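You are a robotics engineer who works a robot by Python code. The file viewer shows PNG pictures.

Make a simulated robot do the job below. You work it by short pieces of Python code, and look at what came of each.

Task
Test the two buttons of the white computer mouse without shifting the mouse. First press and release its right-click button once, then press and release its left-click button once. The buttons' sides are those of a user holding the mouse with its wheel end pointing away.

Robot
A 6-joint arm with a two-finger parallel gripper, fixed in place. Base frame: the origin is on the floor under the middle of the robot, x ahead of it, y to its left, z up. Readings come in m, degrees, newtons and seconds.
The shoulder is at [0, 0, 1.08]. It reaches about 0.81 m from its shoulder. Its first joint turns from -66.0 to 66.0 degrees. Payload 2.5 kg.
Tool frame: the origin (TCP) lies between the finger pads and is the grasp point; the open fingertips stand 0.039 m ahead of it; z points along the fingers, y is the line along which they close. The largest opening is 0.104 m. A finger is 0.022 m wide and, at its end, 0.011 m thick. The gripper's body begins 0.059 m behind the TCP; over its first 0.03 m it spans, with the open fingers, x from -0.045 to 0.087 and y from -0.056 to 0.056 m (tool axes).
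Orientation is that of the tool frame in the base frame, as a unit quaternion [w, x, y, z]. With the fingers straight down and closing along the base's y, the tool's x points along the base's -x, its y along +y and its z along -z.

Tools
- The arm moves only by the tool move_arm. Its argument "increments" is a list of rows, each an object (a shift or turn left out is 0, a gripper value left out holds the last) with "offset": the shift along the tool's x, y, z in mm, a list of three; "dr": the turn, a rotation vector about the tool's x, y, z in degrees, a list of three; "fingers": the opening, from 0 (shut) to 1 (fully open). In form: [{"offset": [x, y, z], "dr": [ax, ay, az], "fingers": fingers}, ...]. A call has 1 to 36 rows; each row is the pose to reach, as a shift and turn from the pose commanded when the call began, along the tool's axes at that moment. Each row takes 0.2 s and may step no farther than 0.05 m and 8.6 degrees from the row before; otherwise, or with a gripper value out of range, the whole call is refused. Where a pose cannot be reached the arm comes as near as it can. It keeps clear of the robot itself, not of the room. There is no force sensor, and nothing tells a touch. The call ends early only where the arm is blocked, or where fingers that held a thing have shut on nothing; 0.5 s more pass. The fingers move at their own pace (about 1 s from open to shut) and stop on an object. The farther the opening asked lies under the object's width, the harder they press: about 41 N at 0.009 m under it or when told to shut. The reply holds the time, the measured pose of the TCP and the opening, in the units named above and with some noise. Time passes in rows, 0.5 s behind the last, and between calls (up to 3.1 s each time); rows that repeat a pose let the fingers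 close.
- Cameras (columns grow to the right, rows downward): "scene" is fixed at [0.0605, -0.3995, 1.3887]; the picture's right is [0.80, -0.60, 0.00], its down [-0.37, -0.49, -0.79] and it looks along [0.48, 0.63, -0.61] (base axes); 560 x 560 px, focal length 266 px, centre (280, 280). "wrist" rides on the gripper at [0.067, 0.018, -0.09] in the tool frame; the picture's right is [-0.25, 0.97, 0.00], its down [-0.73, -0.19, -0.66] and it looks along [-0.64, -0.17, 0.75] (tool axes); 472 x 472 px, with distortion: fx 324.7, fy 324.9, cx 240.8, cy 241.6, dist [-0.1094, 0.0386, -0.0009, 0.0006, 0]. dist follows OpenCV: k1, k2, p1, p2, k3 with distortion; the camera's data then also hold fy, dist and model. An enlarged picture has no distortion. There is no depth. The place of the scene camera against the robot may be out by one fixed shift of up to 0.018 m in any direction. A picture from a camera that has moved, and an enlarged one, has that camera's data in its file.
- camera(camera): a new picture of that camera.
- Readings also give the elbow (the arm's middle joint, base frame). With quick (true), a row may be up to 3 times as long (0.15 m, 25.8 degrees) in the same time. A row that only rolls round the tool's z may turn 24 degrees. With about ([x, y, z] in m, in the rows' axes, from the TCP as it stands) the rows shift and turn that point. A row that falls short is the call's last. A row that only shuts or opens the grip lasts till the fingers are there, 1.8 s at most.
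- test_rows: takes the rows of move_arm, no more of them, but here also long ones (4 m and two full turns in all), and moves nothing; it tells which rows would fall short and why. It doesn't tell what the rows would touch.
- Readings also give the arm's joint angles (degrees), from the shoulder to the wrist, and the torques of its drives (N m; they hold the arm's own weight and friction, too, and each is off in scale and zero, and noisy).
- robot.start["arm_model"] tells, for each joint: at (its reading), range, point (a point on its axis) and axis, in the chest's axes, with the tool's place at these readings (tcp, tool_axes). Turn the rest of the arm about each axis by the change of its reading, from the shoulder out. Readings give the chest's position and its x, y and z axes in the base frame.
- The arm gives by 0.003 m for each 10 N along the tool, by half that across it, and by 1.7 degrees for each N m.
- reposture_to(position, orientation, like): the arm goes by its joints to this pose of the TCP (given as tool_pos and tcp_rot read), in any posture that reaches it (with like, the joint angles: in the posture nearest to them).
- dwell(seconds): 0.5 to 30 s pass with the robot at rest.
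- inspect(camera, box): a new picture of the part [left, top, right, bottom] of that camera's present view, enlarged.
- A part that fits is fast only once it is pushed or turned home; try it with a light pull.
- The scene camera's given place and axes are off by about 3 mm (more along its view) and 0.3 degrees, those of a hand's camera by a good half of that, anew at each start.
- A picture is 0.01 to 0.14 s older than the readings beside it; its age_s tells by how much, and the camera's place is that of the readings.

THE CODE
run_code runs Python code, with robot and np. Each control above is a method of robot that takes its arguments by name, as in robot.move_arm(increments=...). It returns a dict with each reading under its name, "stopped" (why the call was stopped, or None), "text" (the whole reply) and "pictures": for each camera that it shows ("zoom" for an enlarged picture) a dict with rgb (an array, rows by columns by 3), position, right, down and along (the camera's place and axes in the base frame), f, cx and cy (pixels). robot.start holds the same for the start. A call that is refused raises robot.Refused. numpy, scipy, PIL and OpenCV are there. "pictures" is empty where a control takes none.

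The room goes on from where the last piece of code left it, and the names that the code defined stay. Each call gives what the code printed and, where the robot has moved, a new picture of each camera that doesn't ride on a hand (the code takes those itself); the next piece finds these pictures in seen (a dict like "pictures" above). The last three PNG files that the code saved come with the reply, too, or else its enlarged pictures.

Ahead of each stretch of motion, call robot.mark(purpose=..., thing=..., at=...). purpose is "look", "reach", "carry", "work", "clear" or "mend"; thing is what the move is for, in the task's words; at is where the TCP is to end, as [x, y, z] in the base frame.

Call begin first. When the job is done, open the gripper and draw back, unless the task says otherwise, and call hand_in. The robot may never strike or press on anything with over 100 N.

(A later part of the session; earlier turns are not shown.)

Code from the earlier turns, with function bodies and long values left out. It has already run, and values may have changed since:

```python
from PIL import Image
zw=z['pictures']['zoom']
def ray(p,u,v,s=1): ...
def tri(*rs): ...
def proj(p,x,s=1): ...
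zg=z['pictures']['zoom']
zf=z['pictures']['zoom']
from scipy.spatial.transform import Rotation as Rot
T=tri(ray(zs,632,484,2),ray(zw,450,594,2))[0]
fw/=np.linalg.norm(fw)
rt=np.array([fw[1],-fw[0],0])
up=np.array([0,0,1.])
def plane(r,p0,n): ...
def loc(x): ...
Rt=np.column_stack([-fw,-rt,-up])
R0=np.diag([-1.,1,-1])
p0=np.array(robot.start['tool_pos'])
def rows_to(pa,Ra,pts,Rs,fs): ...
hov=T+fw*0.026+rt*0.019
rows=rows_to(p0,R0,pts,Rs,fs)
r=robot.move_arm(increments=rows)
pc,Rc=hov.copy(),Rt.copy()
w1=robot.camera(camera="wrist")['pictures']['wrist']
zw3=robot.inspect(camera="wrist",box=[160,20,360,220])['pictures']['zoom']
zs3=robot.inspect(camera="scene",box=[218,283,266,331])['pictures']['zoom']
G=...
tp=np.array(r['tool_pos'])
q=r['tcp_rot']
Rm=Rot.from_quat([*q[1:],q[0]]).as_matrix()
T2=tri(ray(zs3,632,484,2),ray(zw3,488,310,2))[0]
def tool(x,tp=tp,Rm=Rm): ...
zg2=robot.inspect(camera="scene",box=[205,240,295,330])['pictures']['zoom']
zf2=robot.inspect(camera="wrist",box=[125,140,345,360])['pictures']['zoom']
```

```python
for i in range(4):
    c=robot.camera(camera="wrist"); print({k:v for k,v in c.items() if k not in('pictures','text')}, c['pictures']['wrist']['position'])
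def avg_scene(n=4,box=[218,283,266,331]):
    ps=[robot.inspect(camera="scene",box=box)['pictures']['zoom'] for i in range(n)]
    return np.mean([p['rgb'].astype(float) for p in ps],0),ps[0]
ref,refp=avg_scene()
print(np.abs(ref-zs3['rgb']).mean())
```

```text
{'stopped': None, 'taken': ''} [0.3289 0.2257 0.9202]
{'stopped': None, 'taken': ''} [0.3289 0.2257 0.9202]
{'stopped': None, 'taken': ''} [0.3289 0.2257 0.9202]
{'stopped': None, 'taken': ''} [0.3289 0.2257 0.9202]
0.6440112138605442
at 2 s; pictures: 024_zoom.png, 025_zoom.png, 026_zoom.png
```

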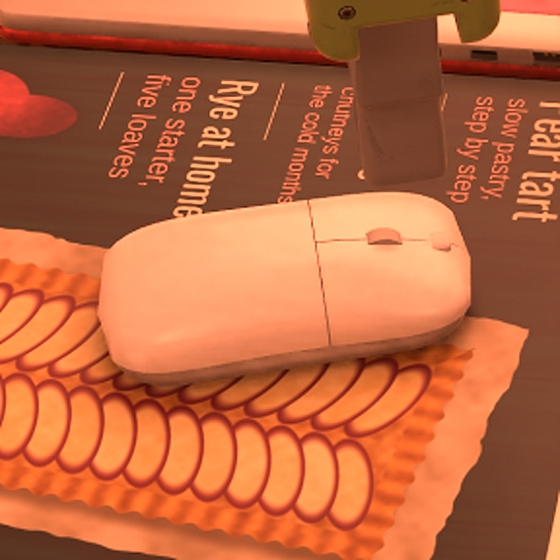

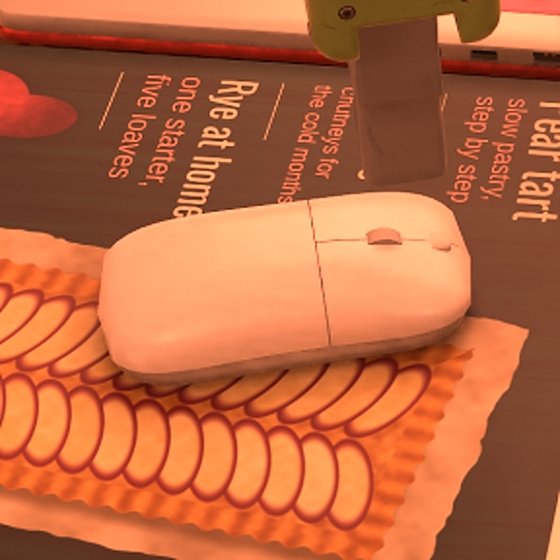

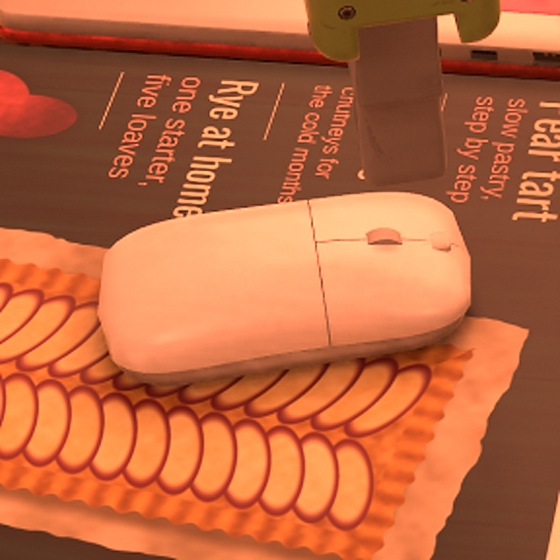

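```python
ds=[6,16,27,36,41,43.5,45,46.3,47.5]
pts=[pc+fw*0.0015*min(1,d/30)-up*d/1000 for d in ds]
robot.mark(purpose="work",thing="right-click button of the white computer mouse",at=pts[-1].tolist())
r=robot.move_arm(increments=rows_to(pc,Rc,pts,[Rc]*len(pts),[0]*len(pts))); print(r['text']); pc=pts[-1]; print(pc)
def look(tag):
    global cur,zwc
    cur,_=avg_scene()
    Image.fromarray(cur.astype(np.uint8)).resize((1120,1120),Image.LANCZOS).save(f's_{tag}.png')
    zwc=robot.inspect(camera="wrist",box=[140,60,360,280])['pictures']['zoom']; print(zwc['position'])
    Image.fromarray(zwc['rgb']).resize((944,944),Image.LANCZOS).save(f'w_{tag}.png')
    d=np.clip(128+3*(cur-ref).mean(2),0,255).astype(np.uint8)
    Image.fromarray(d).resize((1120,1120),Image.LANCZOS).save(f'd_{tag}.png')
look('r1')
```

```text
clock: 4.6
tool_pos: [0.384, 0.182, 0.7853]
tcp_rot: [0.0, 0.209, 0.978, 0.002]
width: 0.0002
joint angles: [-25.2, 57.9, 0.0, 99.1, -6.4, 26.4, 42.3]
joint torques: [0.39, -9.55, -0.03, -2.11, 0.04, -0.26, -0.07]
elbow: [0.2651, 0.1257, 1.2352]
joints allow a turn about the tool's z of: [130.0, -210.0]
chest position: [0.0002, -0.0008, 1.0795]
chest axes: [[1.0, 0.0, 0.0001], [0.0, 1.0, 0.0], [-0.0001, 0.0, 1.0]]
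[0.38467733 0.18163154 0.7835    ]
[0.3305 0.2242 0.8754]
at 5 s; pictures: scene, s_r1.png, w_r1.png, d_r1.png
```

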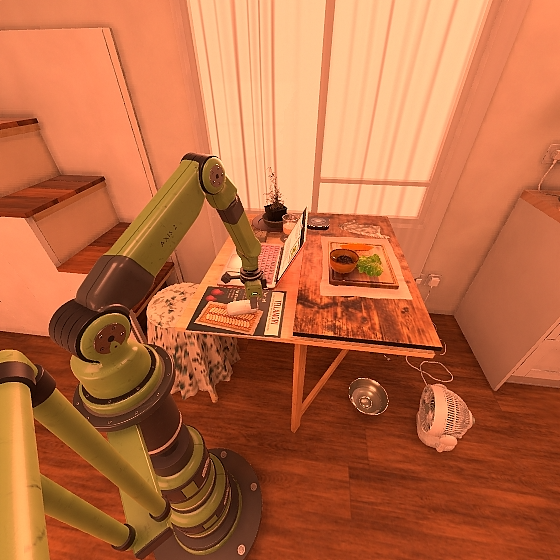

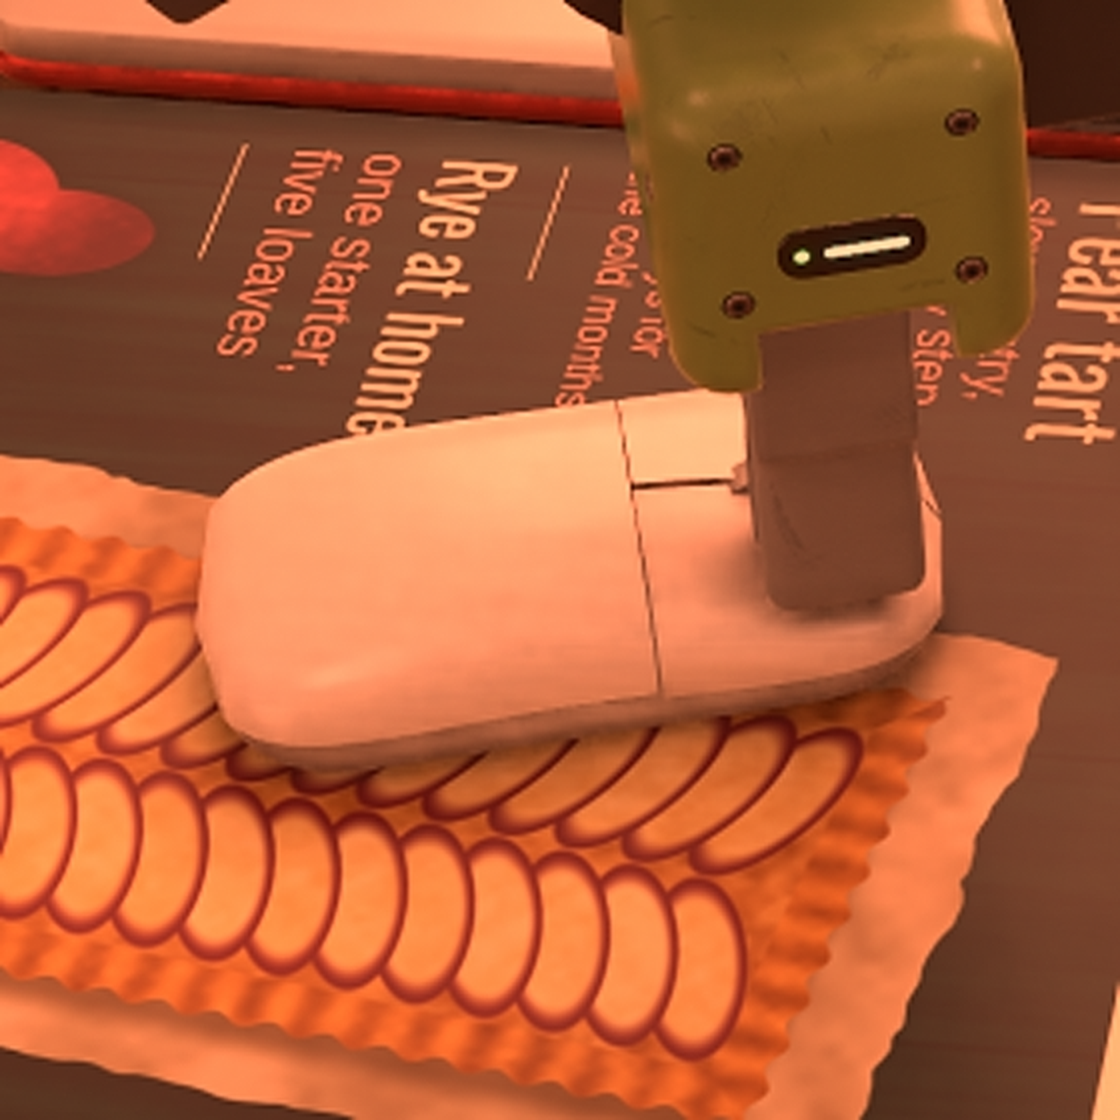

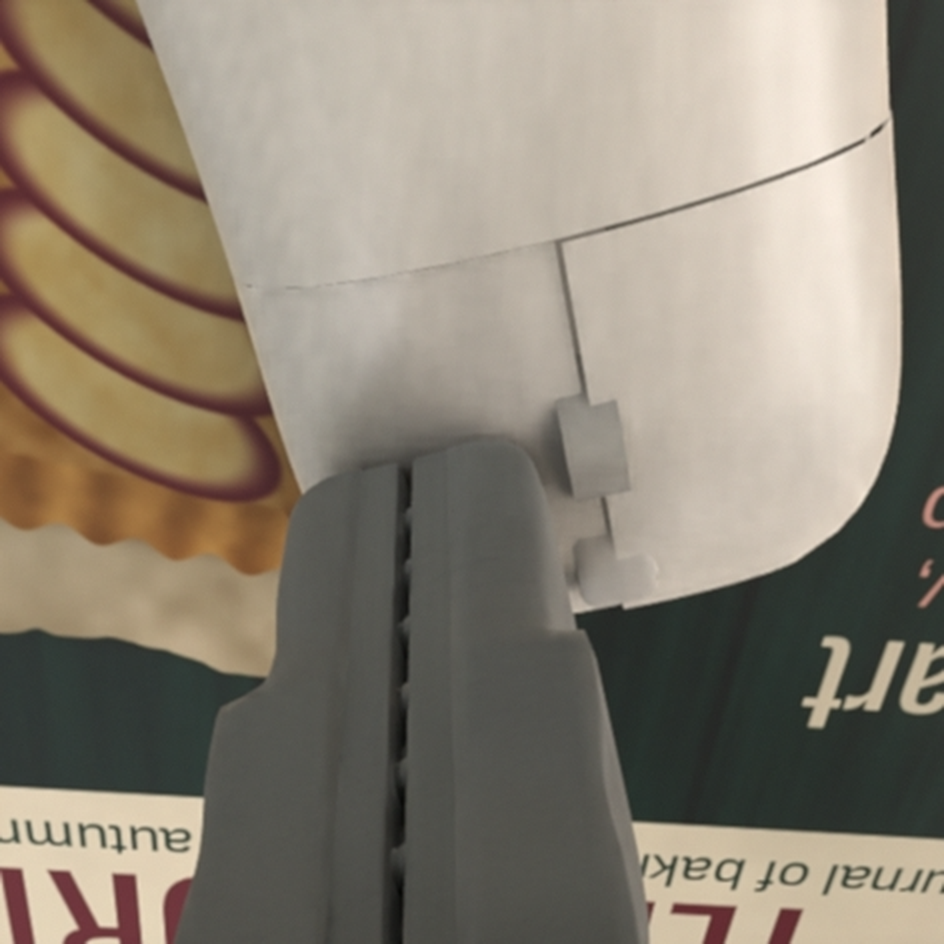

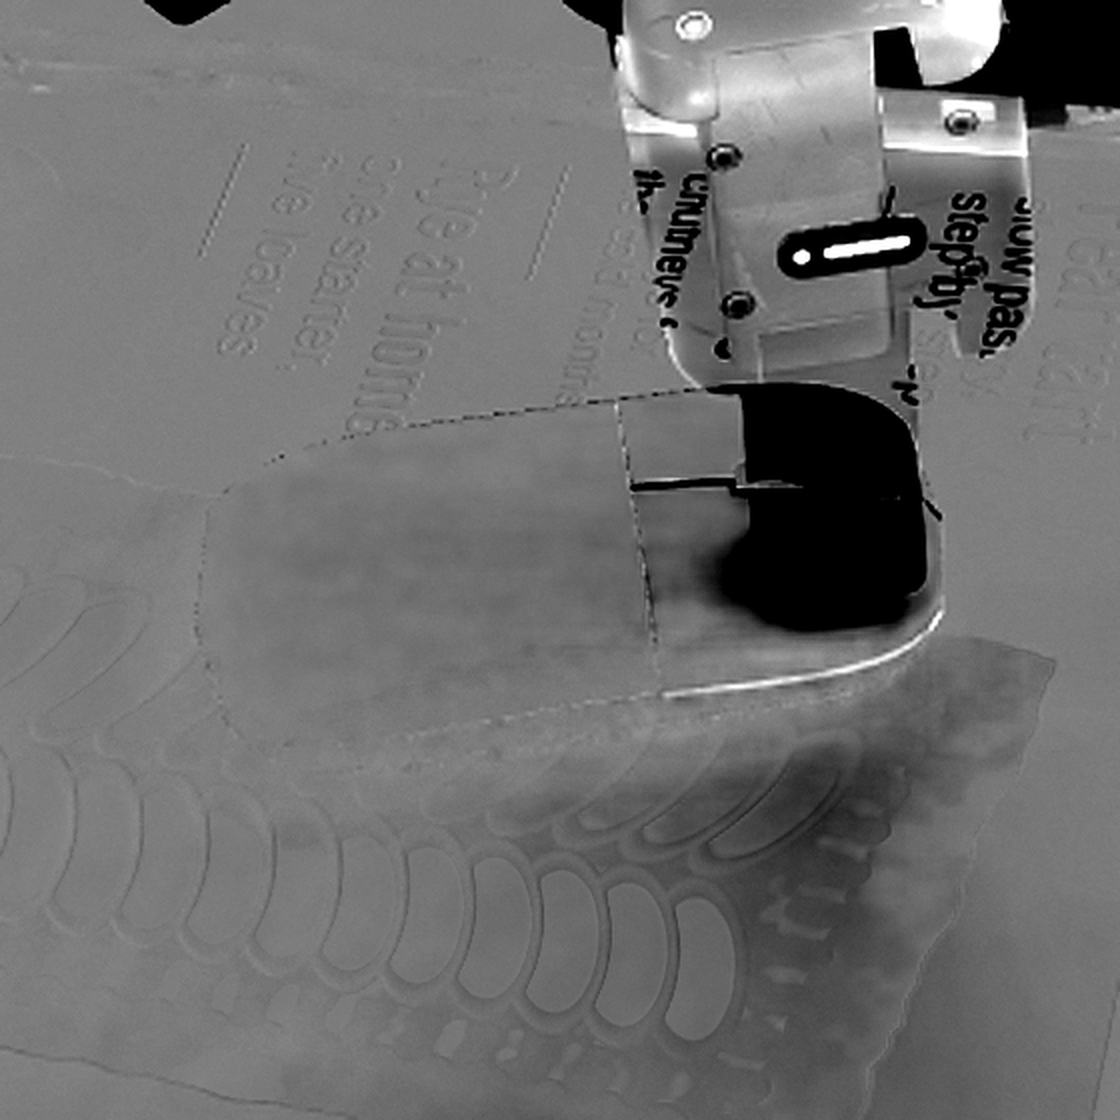

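```python
zr=zwc
for k,a,b in [('T',(488,310),(560,240)),('small',(542,620),(619,578)),('wheelfront',(528,541),(603,495))]:
    x,e=tri(ray(zw3,*a,2),ray(zr,*b,2)); print(k,loc(x),e)
for k,b,z_ in [('T',(560,240),.7666),('small',(619,578),.7605),('wheelfront',(603,495),.764),('wheelR',(562,445),.767),('wheelL',(624,440),.767)]:
    print(k,loc(plane(ray(zr,*b,2),np.array([0,0,z_]),up)))
for k,b in [('tipmid',(405,463)),('tipin',(520,447))]:
    print(k,loc(plane(ray(zr,*b,2),np.array([0,0,.763]),up)))
print(loc(pc),loc(np.array(r['tool_pos'])))
for u in (345,380,410,440):
    out=[]
    for im in(ref,cur):
        col=im[:,u-1:u+2].mean((1,2)); v0=int({345:344,380:340,410:336,440:326}[u]); g=-np.diff(col[v0-6:v0+8]); i=g.argmax(); out.append(v0-6+i+0.5*(g[i-1]-g[i+1])/(g[i-1]-2*g[i]+g[i+1]))
    print(u,out,(out[1]-out[0])/2.5)
```

```text
T [ -2.2   1.4 771.5] [array([-0. , -0.1,  0. ]), array([ 0. ,  0.1, -0. ])]
small [ 32.2   2.2 766.4] [array([ 0.,  0., -0.]), array([-0., -0.,  0.])]
wheelfront [ 22.4   2.  767.5] [array([-0. , -0.1,  0. ]), array([ 0. ,  0.1, -0. ])]
T [-4.000e-01  1.500e+00  7.666e+02]
small [ 36.1   2.1 760.5]
wheelfront [ 24.4   2.1 764. ]
wheelR [ 16.9   4.7 767. ]
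wheelL [ 1.78e+01 -6.00e-01  7.67e+02]
tipmid [ 17.   19.2 763. ]
tipin [ 18.2   8.6 763. ]
[ 27.5  19.  783.5] [ 26.7  18.9 785.3]
345 [np.float64(343.2511737089202), np.float64(346.69730941704034)] 1.378454283248061
380 [np.float64(339.353515625), np.float64(342.1166666666667)] 1.1052604166666697
410 [np.float64(335.3054054054054), np.float64(337.3809523809524)] 0.8302187902188052
440 [np.float64(327.40064794816413), np.float64(329.7482014388489)] 0.9390213962739153
at 5 s; pictures: none, as the robot has not moved
```

```python
def P(s,l,z):
    x=T+fw*s/1000+rt*l/1000; x[2]=z/1000; return x
path=[(27.5,19,788),(27.5,18.5,797),(27.6,12,804),(27.8,2,806),(28,-8,804),(28,-14,798),(28,-15,792),(28,-15,788.5),(28,-15,786.5),(28,-15,784.9),(28,-15,783.5)]
pts=[P(*p) for p in path]
robot.mark(purpose="work",thing="left-click button of the white computer mouse",at=pts[-1].tolist())
r=robot.move_arm(increments=rows_to(pc,Rc,pts,[Rc]*len(pts),[0]*len(pts))); print(r['text']); pc=pts[-1]; print(pc)
look('l1')
```

```text
clock: 7.1
tool_pos: [0.3978, 0.2116, 0.7849]
tcp_rot: [0.0, 0.209, 0.978, 0.0]
width: 0.0002
joint angles: [-28.1, 60.4, 0.0, 91.6, -8.3, 32.4, 43.9]
joint torques: [0.17, -10.31, -0.09, -2.95, -0.01, -0.19, -0.05]
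elbow: [0.2655, 0.1416, 1.2191]
joints allow a turn about the tool's z of: [130.0, -210.0]
chest position: [0.0002, -0.0008, 1.0795]
chest axes: [[1.0, 0.0, 0.0001], [0.0, 1.0, 0.0], [-0.0001, 0.0, 1.0]]
[0.39897431 0.21248354 0.7835    ]
[0.3446 0.2578 0.8744]
at 7 s; pictures: scene, s_l1.png, w_l1.png, d_l1.png
```

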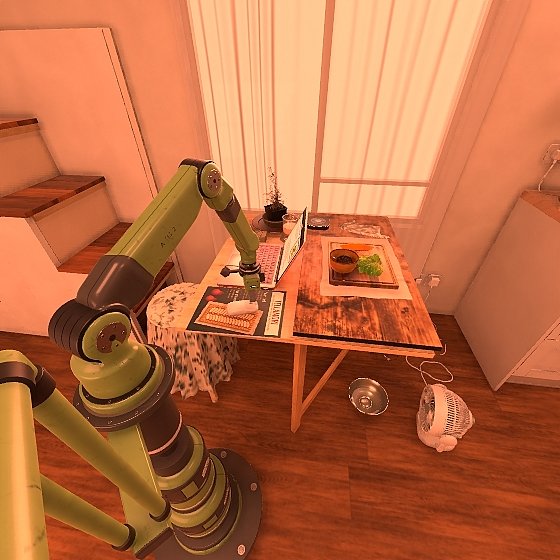

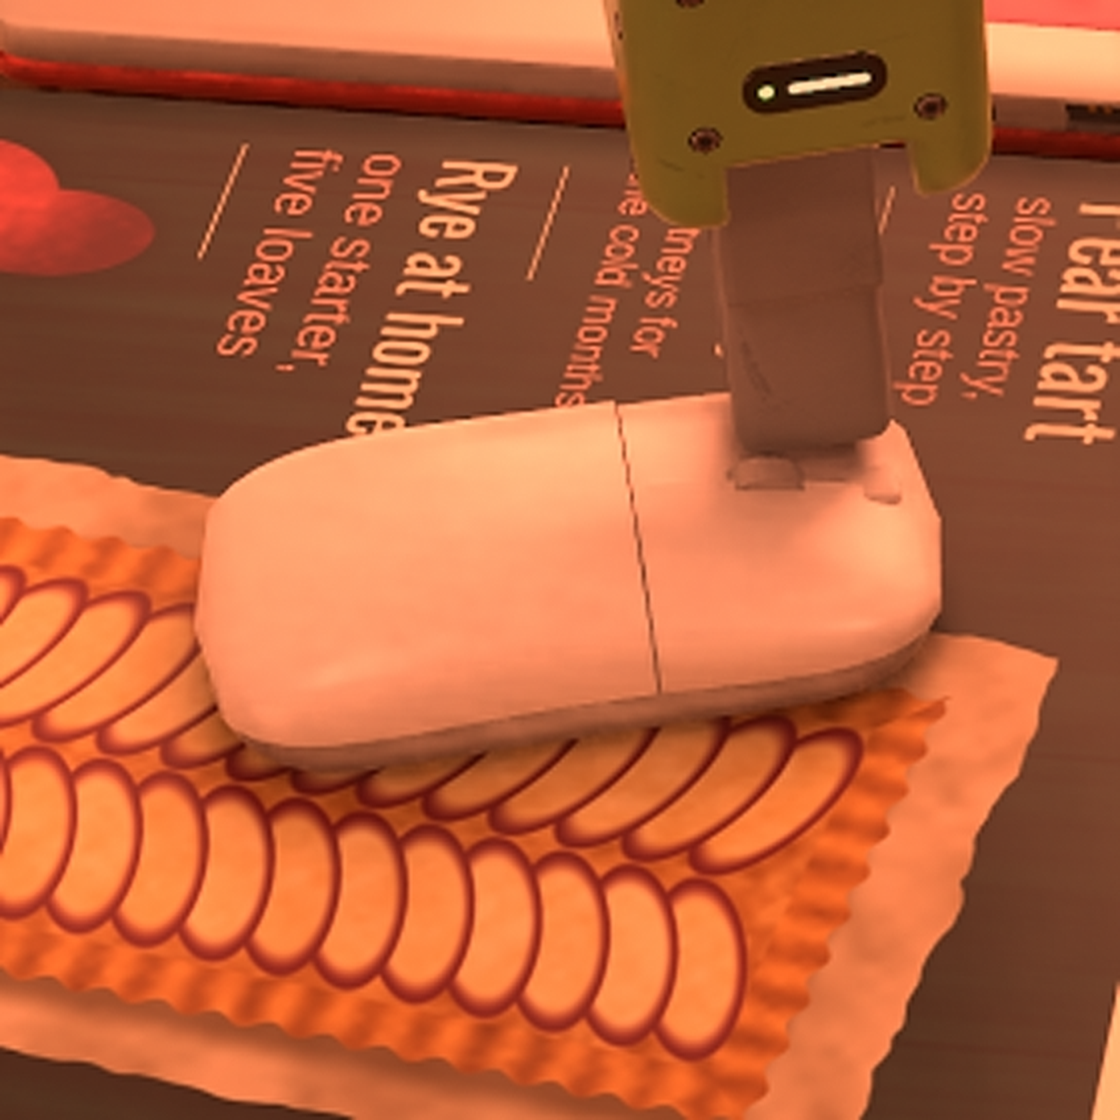

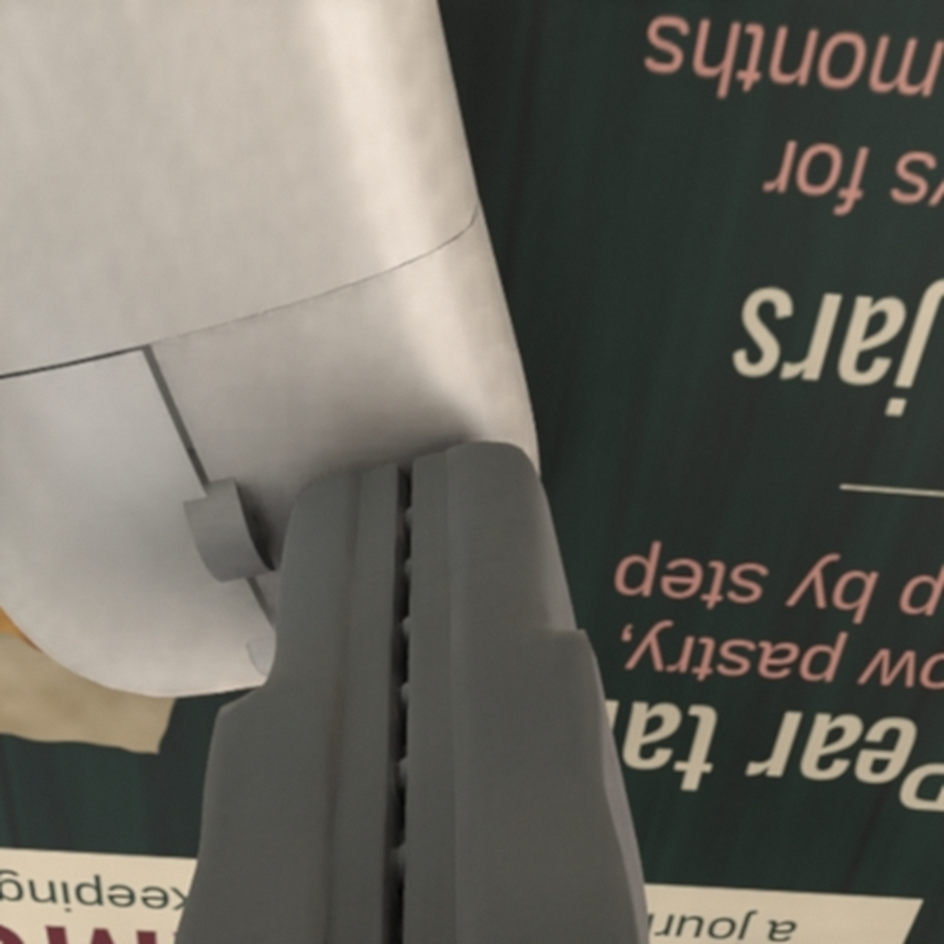

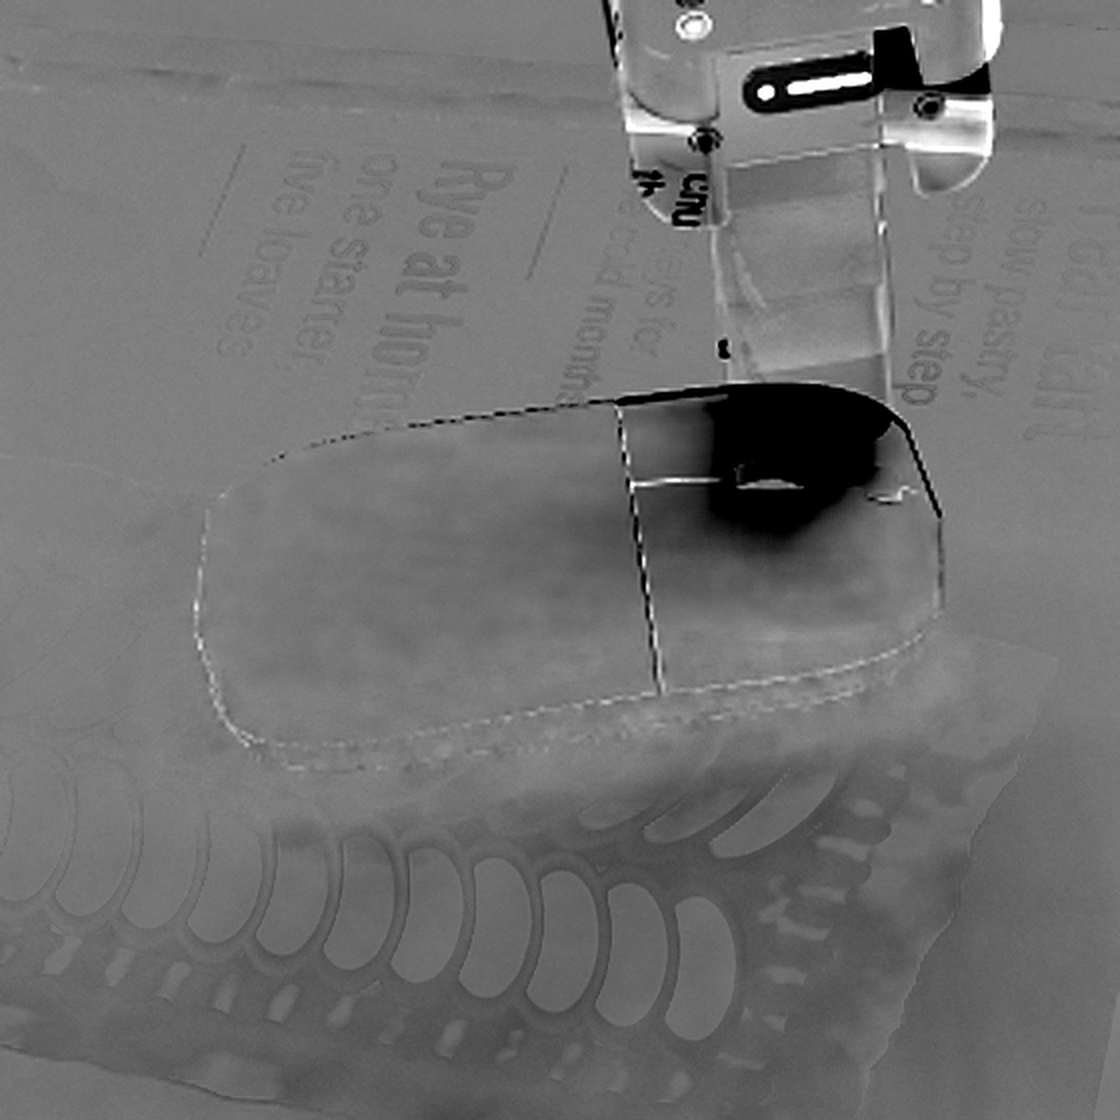

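```python
for u,v0 in ((270,205),(295,202),(320,199),(335,197),(350,195)):
    out=[]
    for im in(ref,cur):
        col=im[:,u-3:u+4].mean((1,2)); g=np.diff(col[v0-5:v0+9]); i=g.argmax(); out.append(v0-5+i+0.5*(g[i-1]-g[i+1])/(g[i-1]-2*g[i]+g[i+1]))
    print(u,np.round(out,2),round((out[1]-out[0])/2.5,2))
```

```text
270 [203.17 203.94] 0.31
295 [200.6  200.96] 0.14
320 [197.06 200.44] 1.35
335 [195.12 198.73] 1.44
350 [193.21 196.96] 1.5
at 7 s; pictures: none, as the robot has not moved
```

```python
hs=[5,16,35,58,80,99,113,120]; fs=[0,0,0,0.25,0.5,0.75,1,1]
pts=[pc+up*h/1000+np.array([-0.025,-0.02,0])*max(0,(h-16)/104)**1.5 for h in hs]
robot.mark(purpose="clear",thing="white computer mouse",at=pts[-1].tolist())
r=robot.move_arm(increments=rows_to(pc,Rc,pts,[Rc]*len(pts),fs)); print(r['text']); pc=pts[-1]
look('end')
```

```text
clock: 9.2
tool_pos: [0.3736, 0.1917, 0.9046]
tcp_rot: [0.002, 0.208, 0.978, 0.0]
width: 0.1035
joint angles: [-27.4, 40.6, 0.0, 102.6, -11.3, 42.6, 40.6]
joint torques: [0.09, -10.98, -0.06, -3.26, -0.04, -0.06, 0.0]
elbow: [0.2095, 0.1082, 1.3151]
joints allow a turn about the tool's z of: [130.0, -210.0]
chest position: [0.0003, -0.0008, 1.0795]
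chest axes: [[1.0, 0.0, 0.0], [0.0, 1.0, 0.0], [0.0, 0.0, 1.0]]
[0.3205 0.2369 0.9928]
at 9 s; pictures: scene, s_end.png, w_end.png, d_end.png
```

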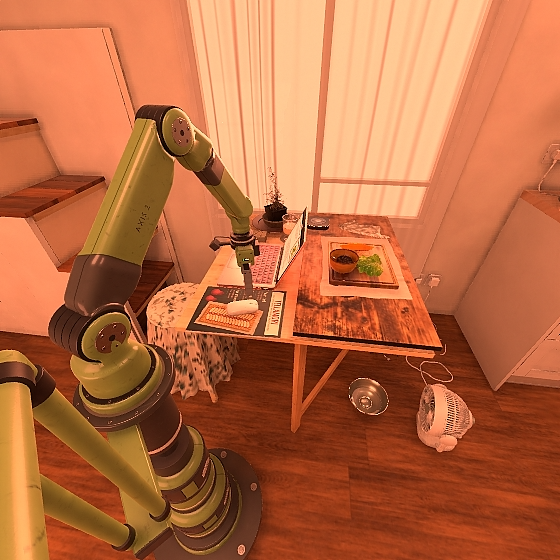

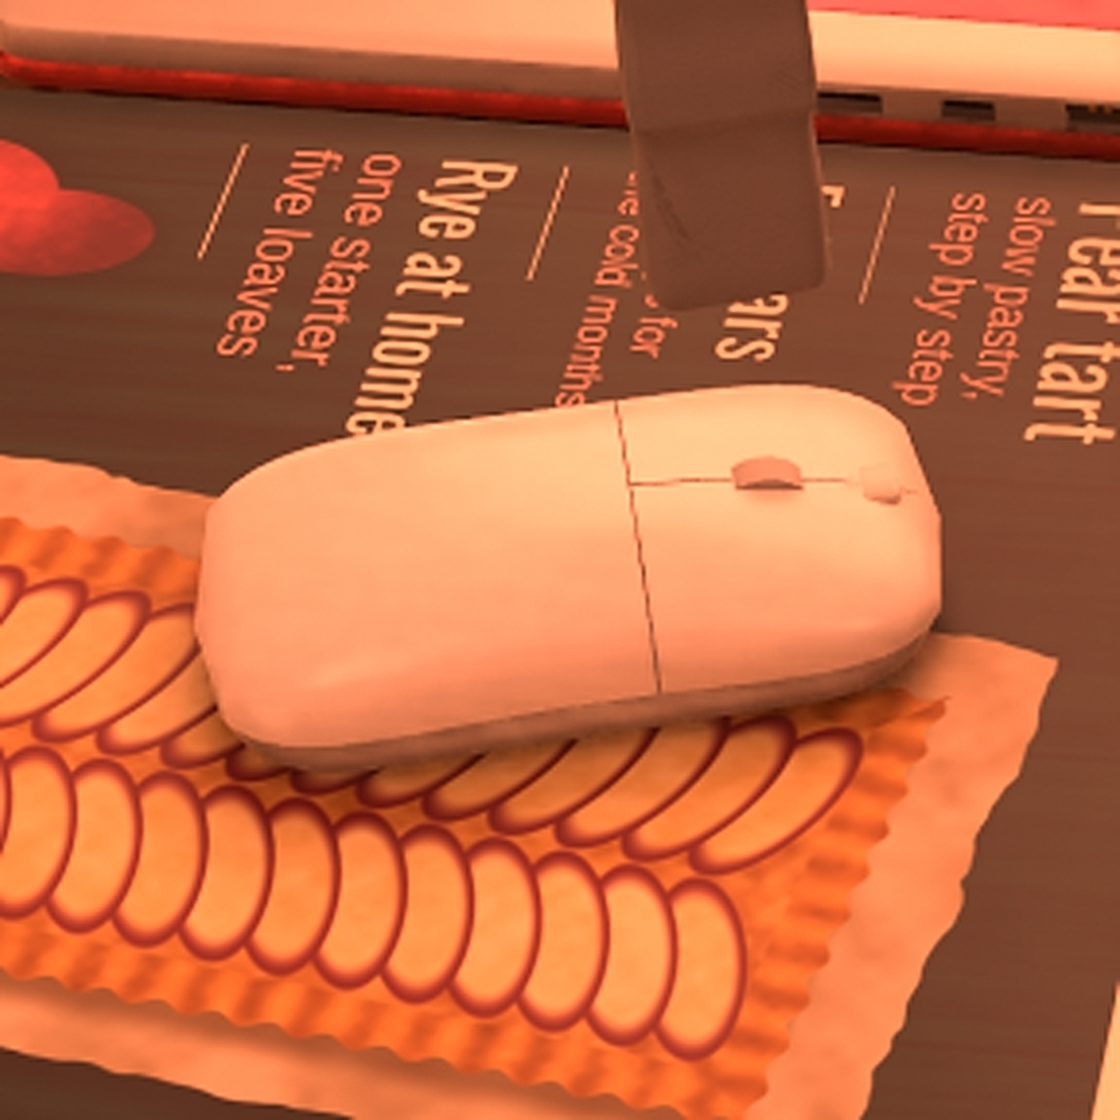

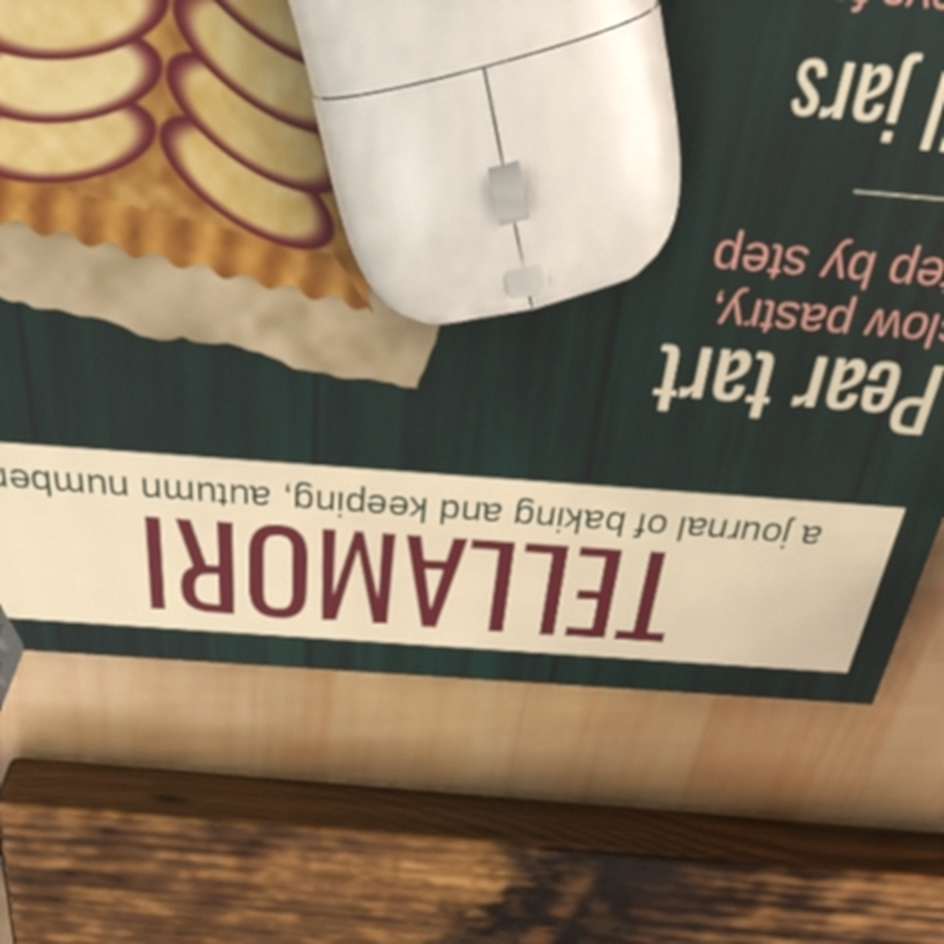

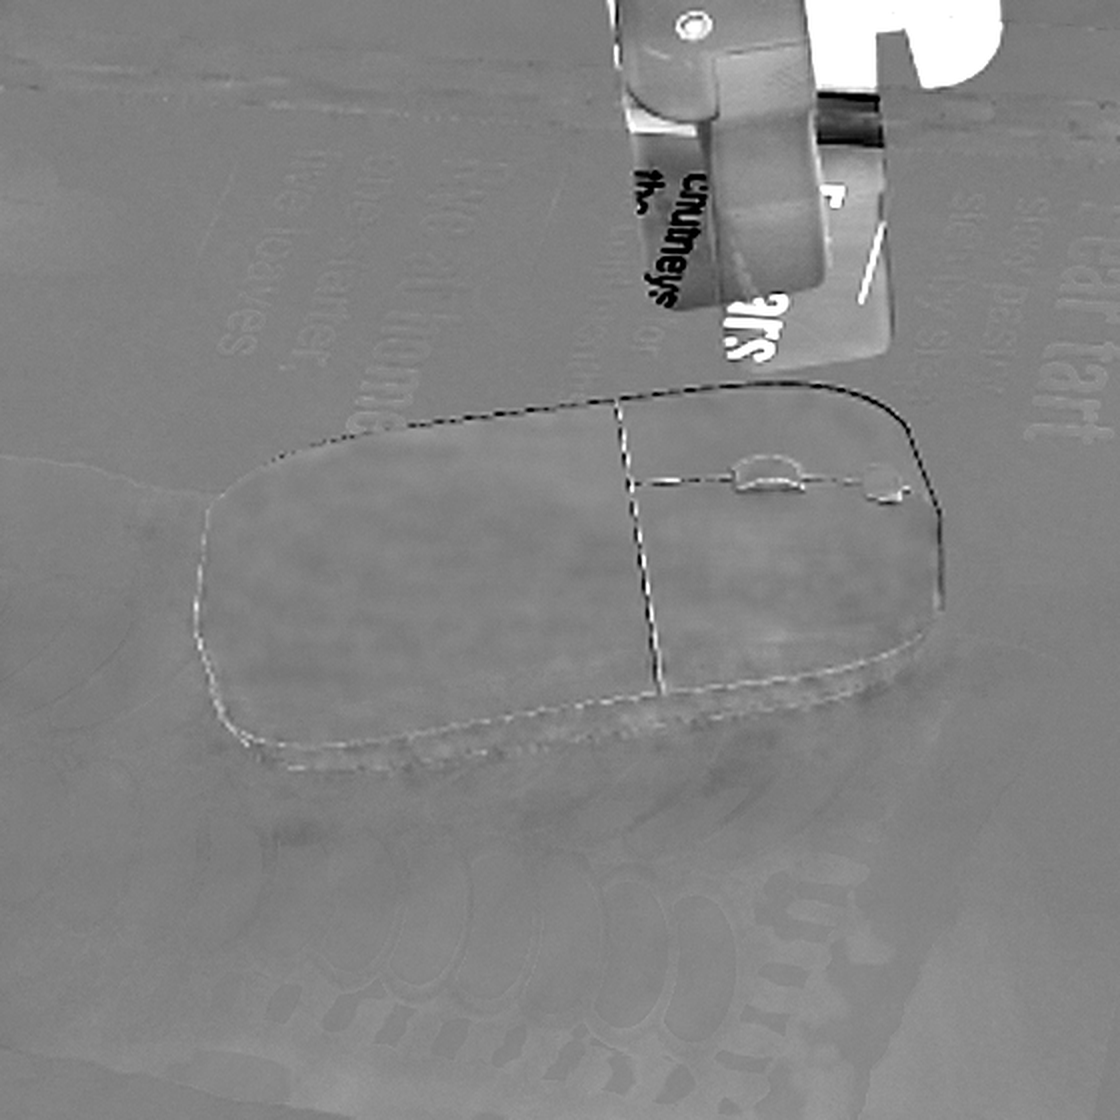

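Request:
hand_in()

```text
Handed in.
```

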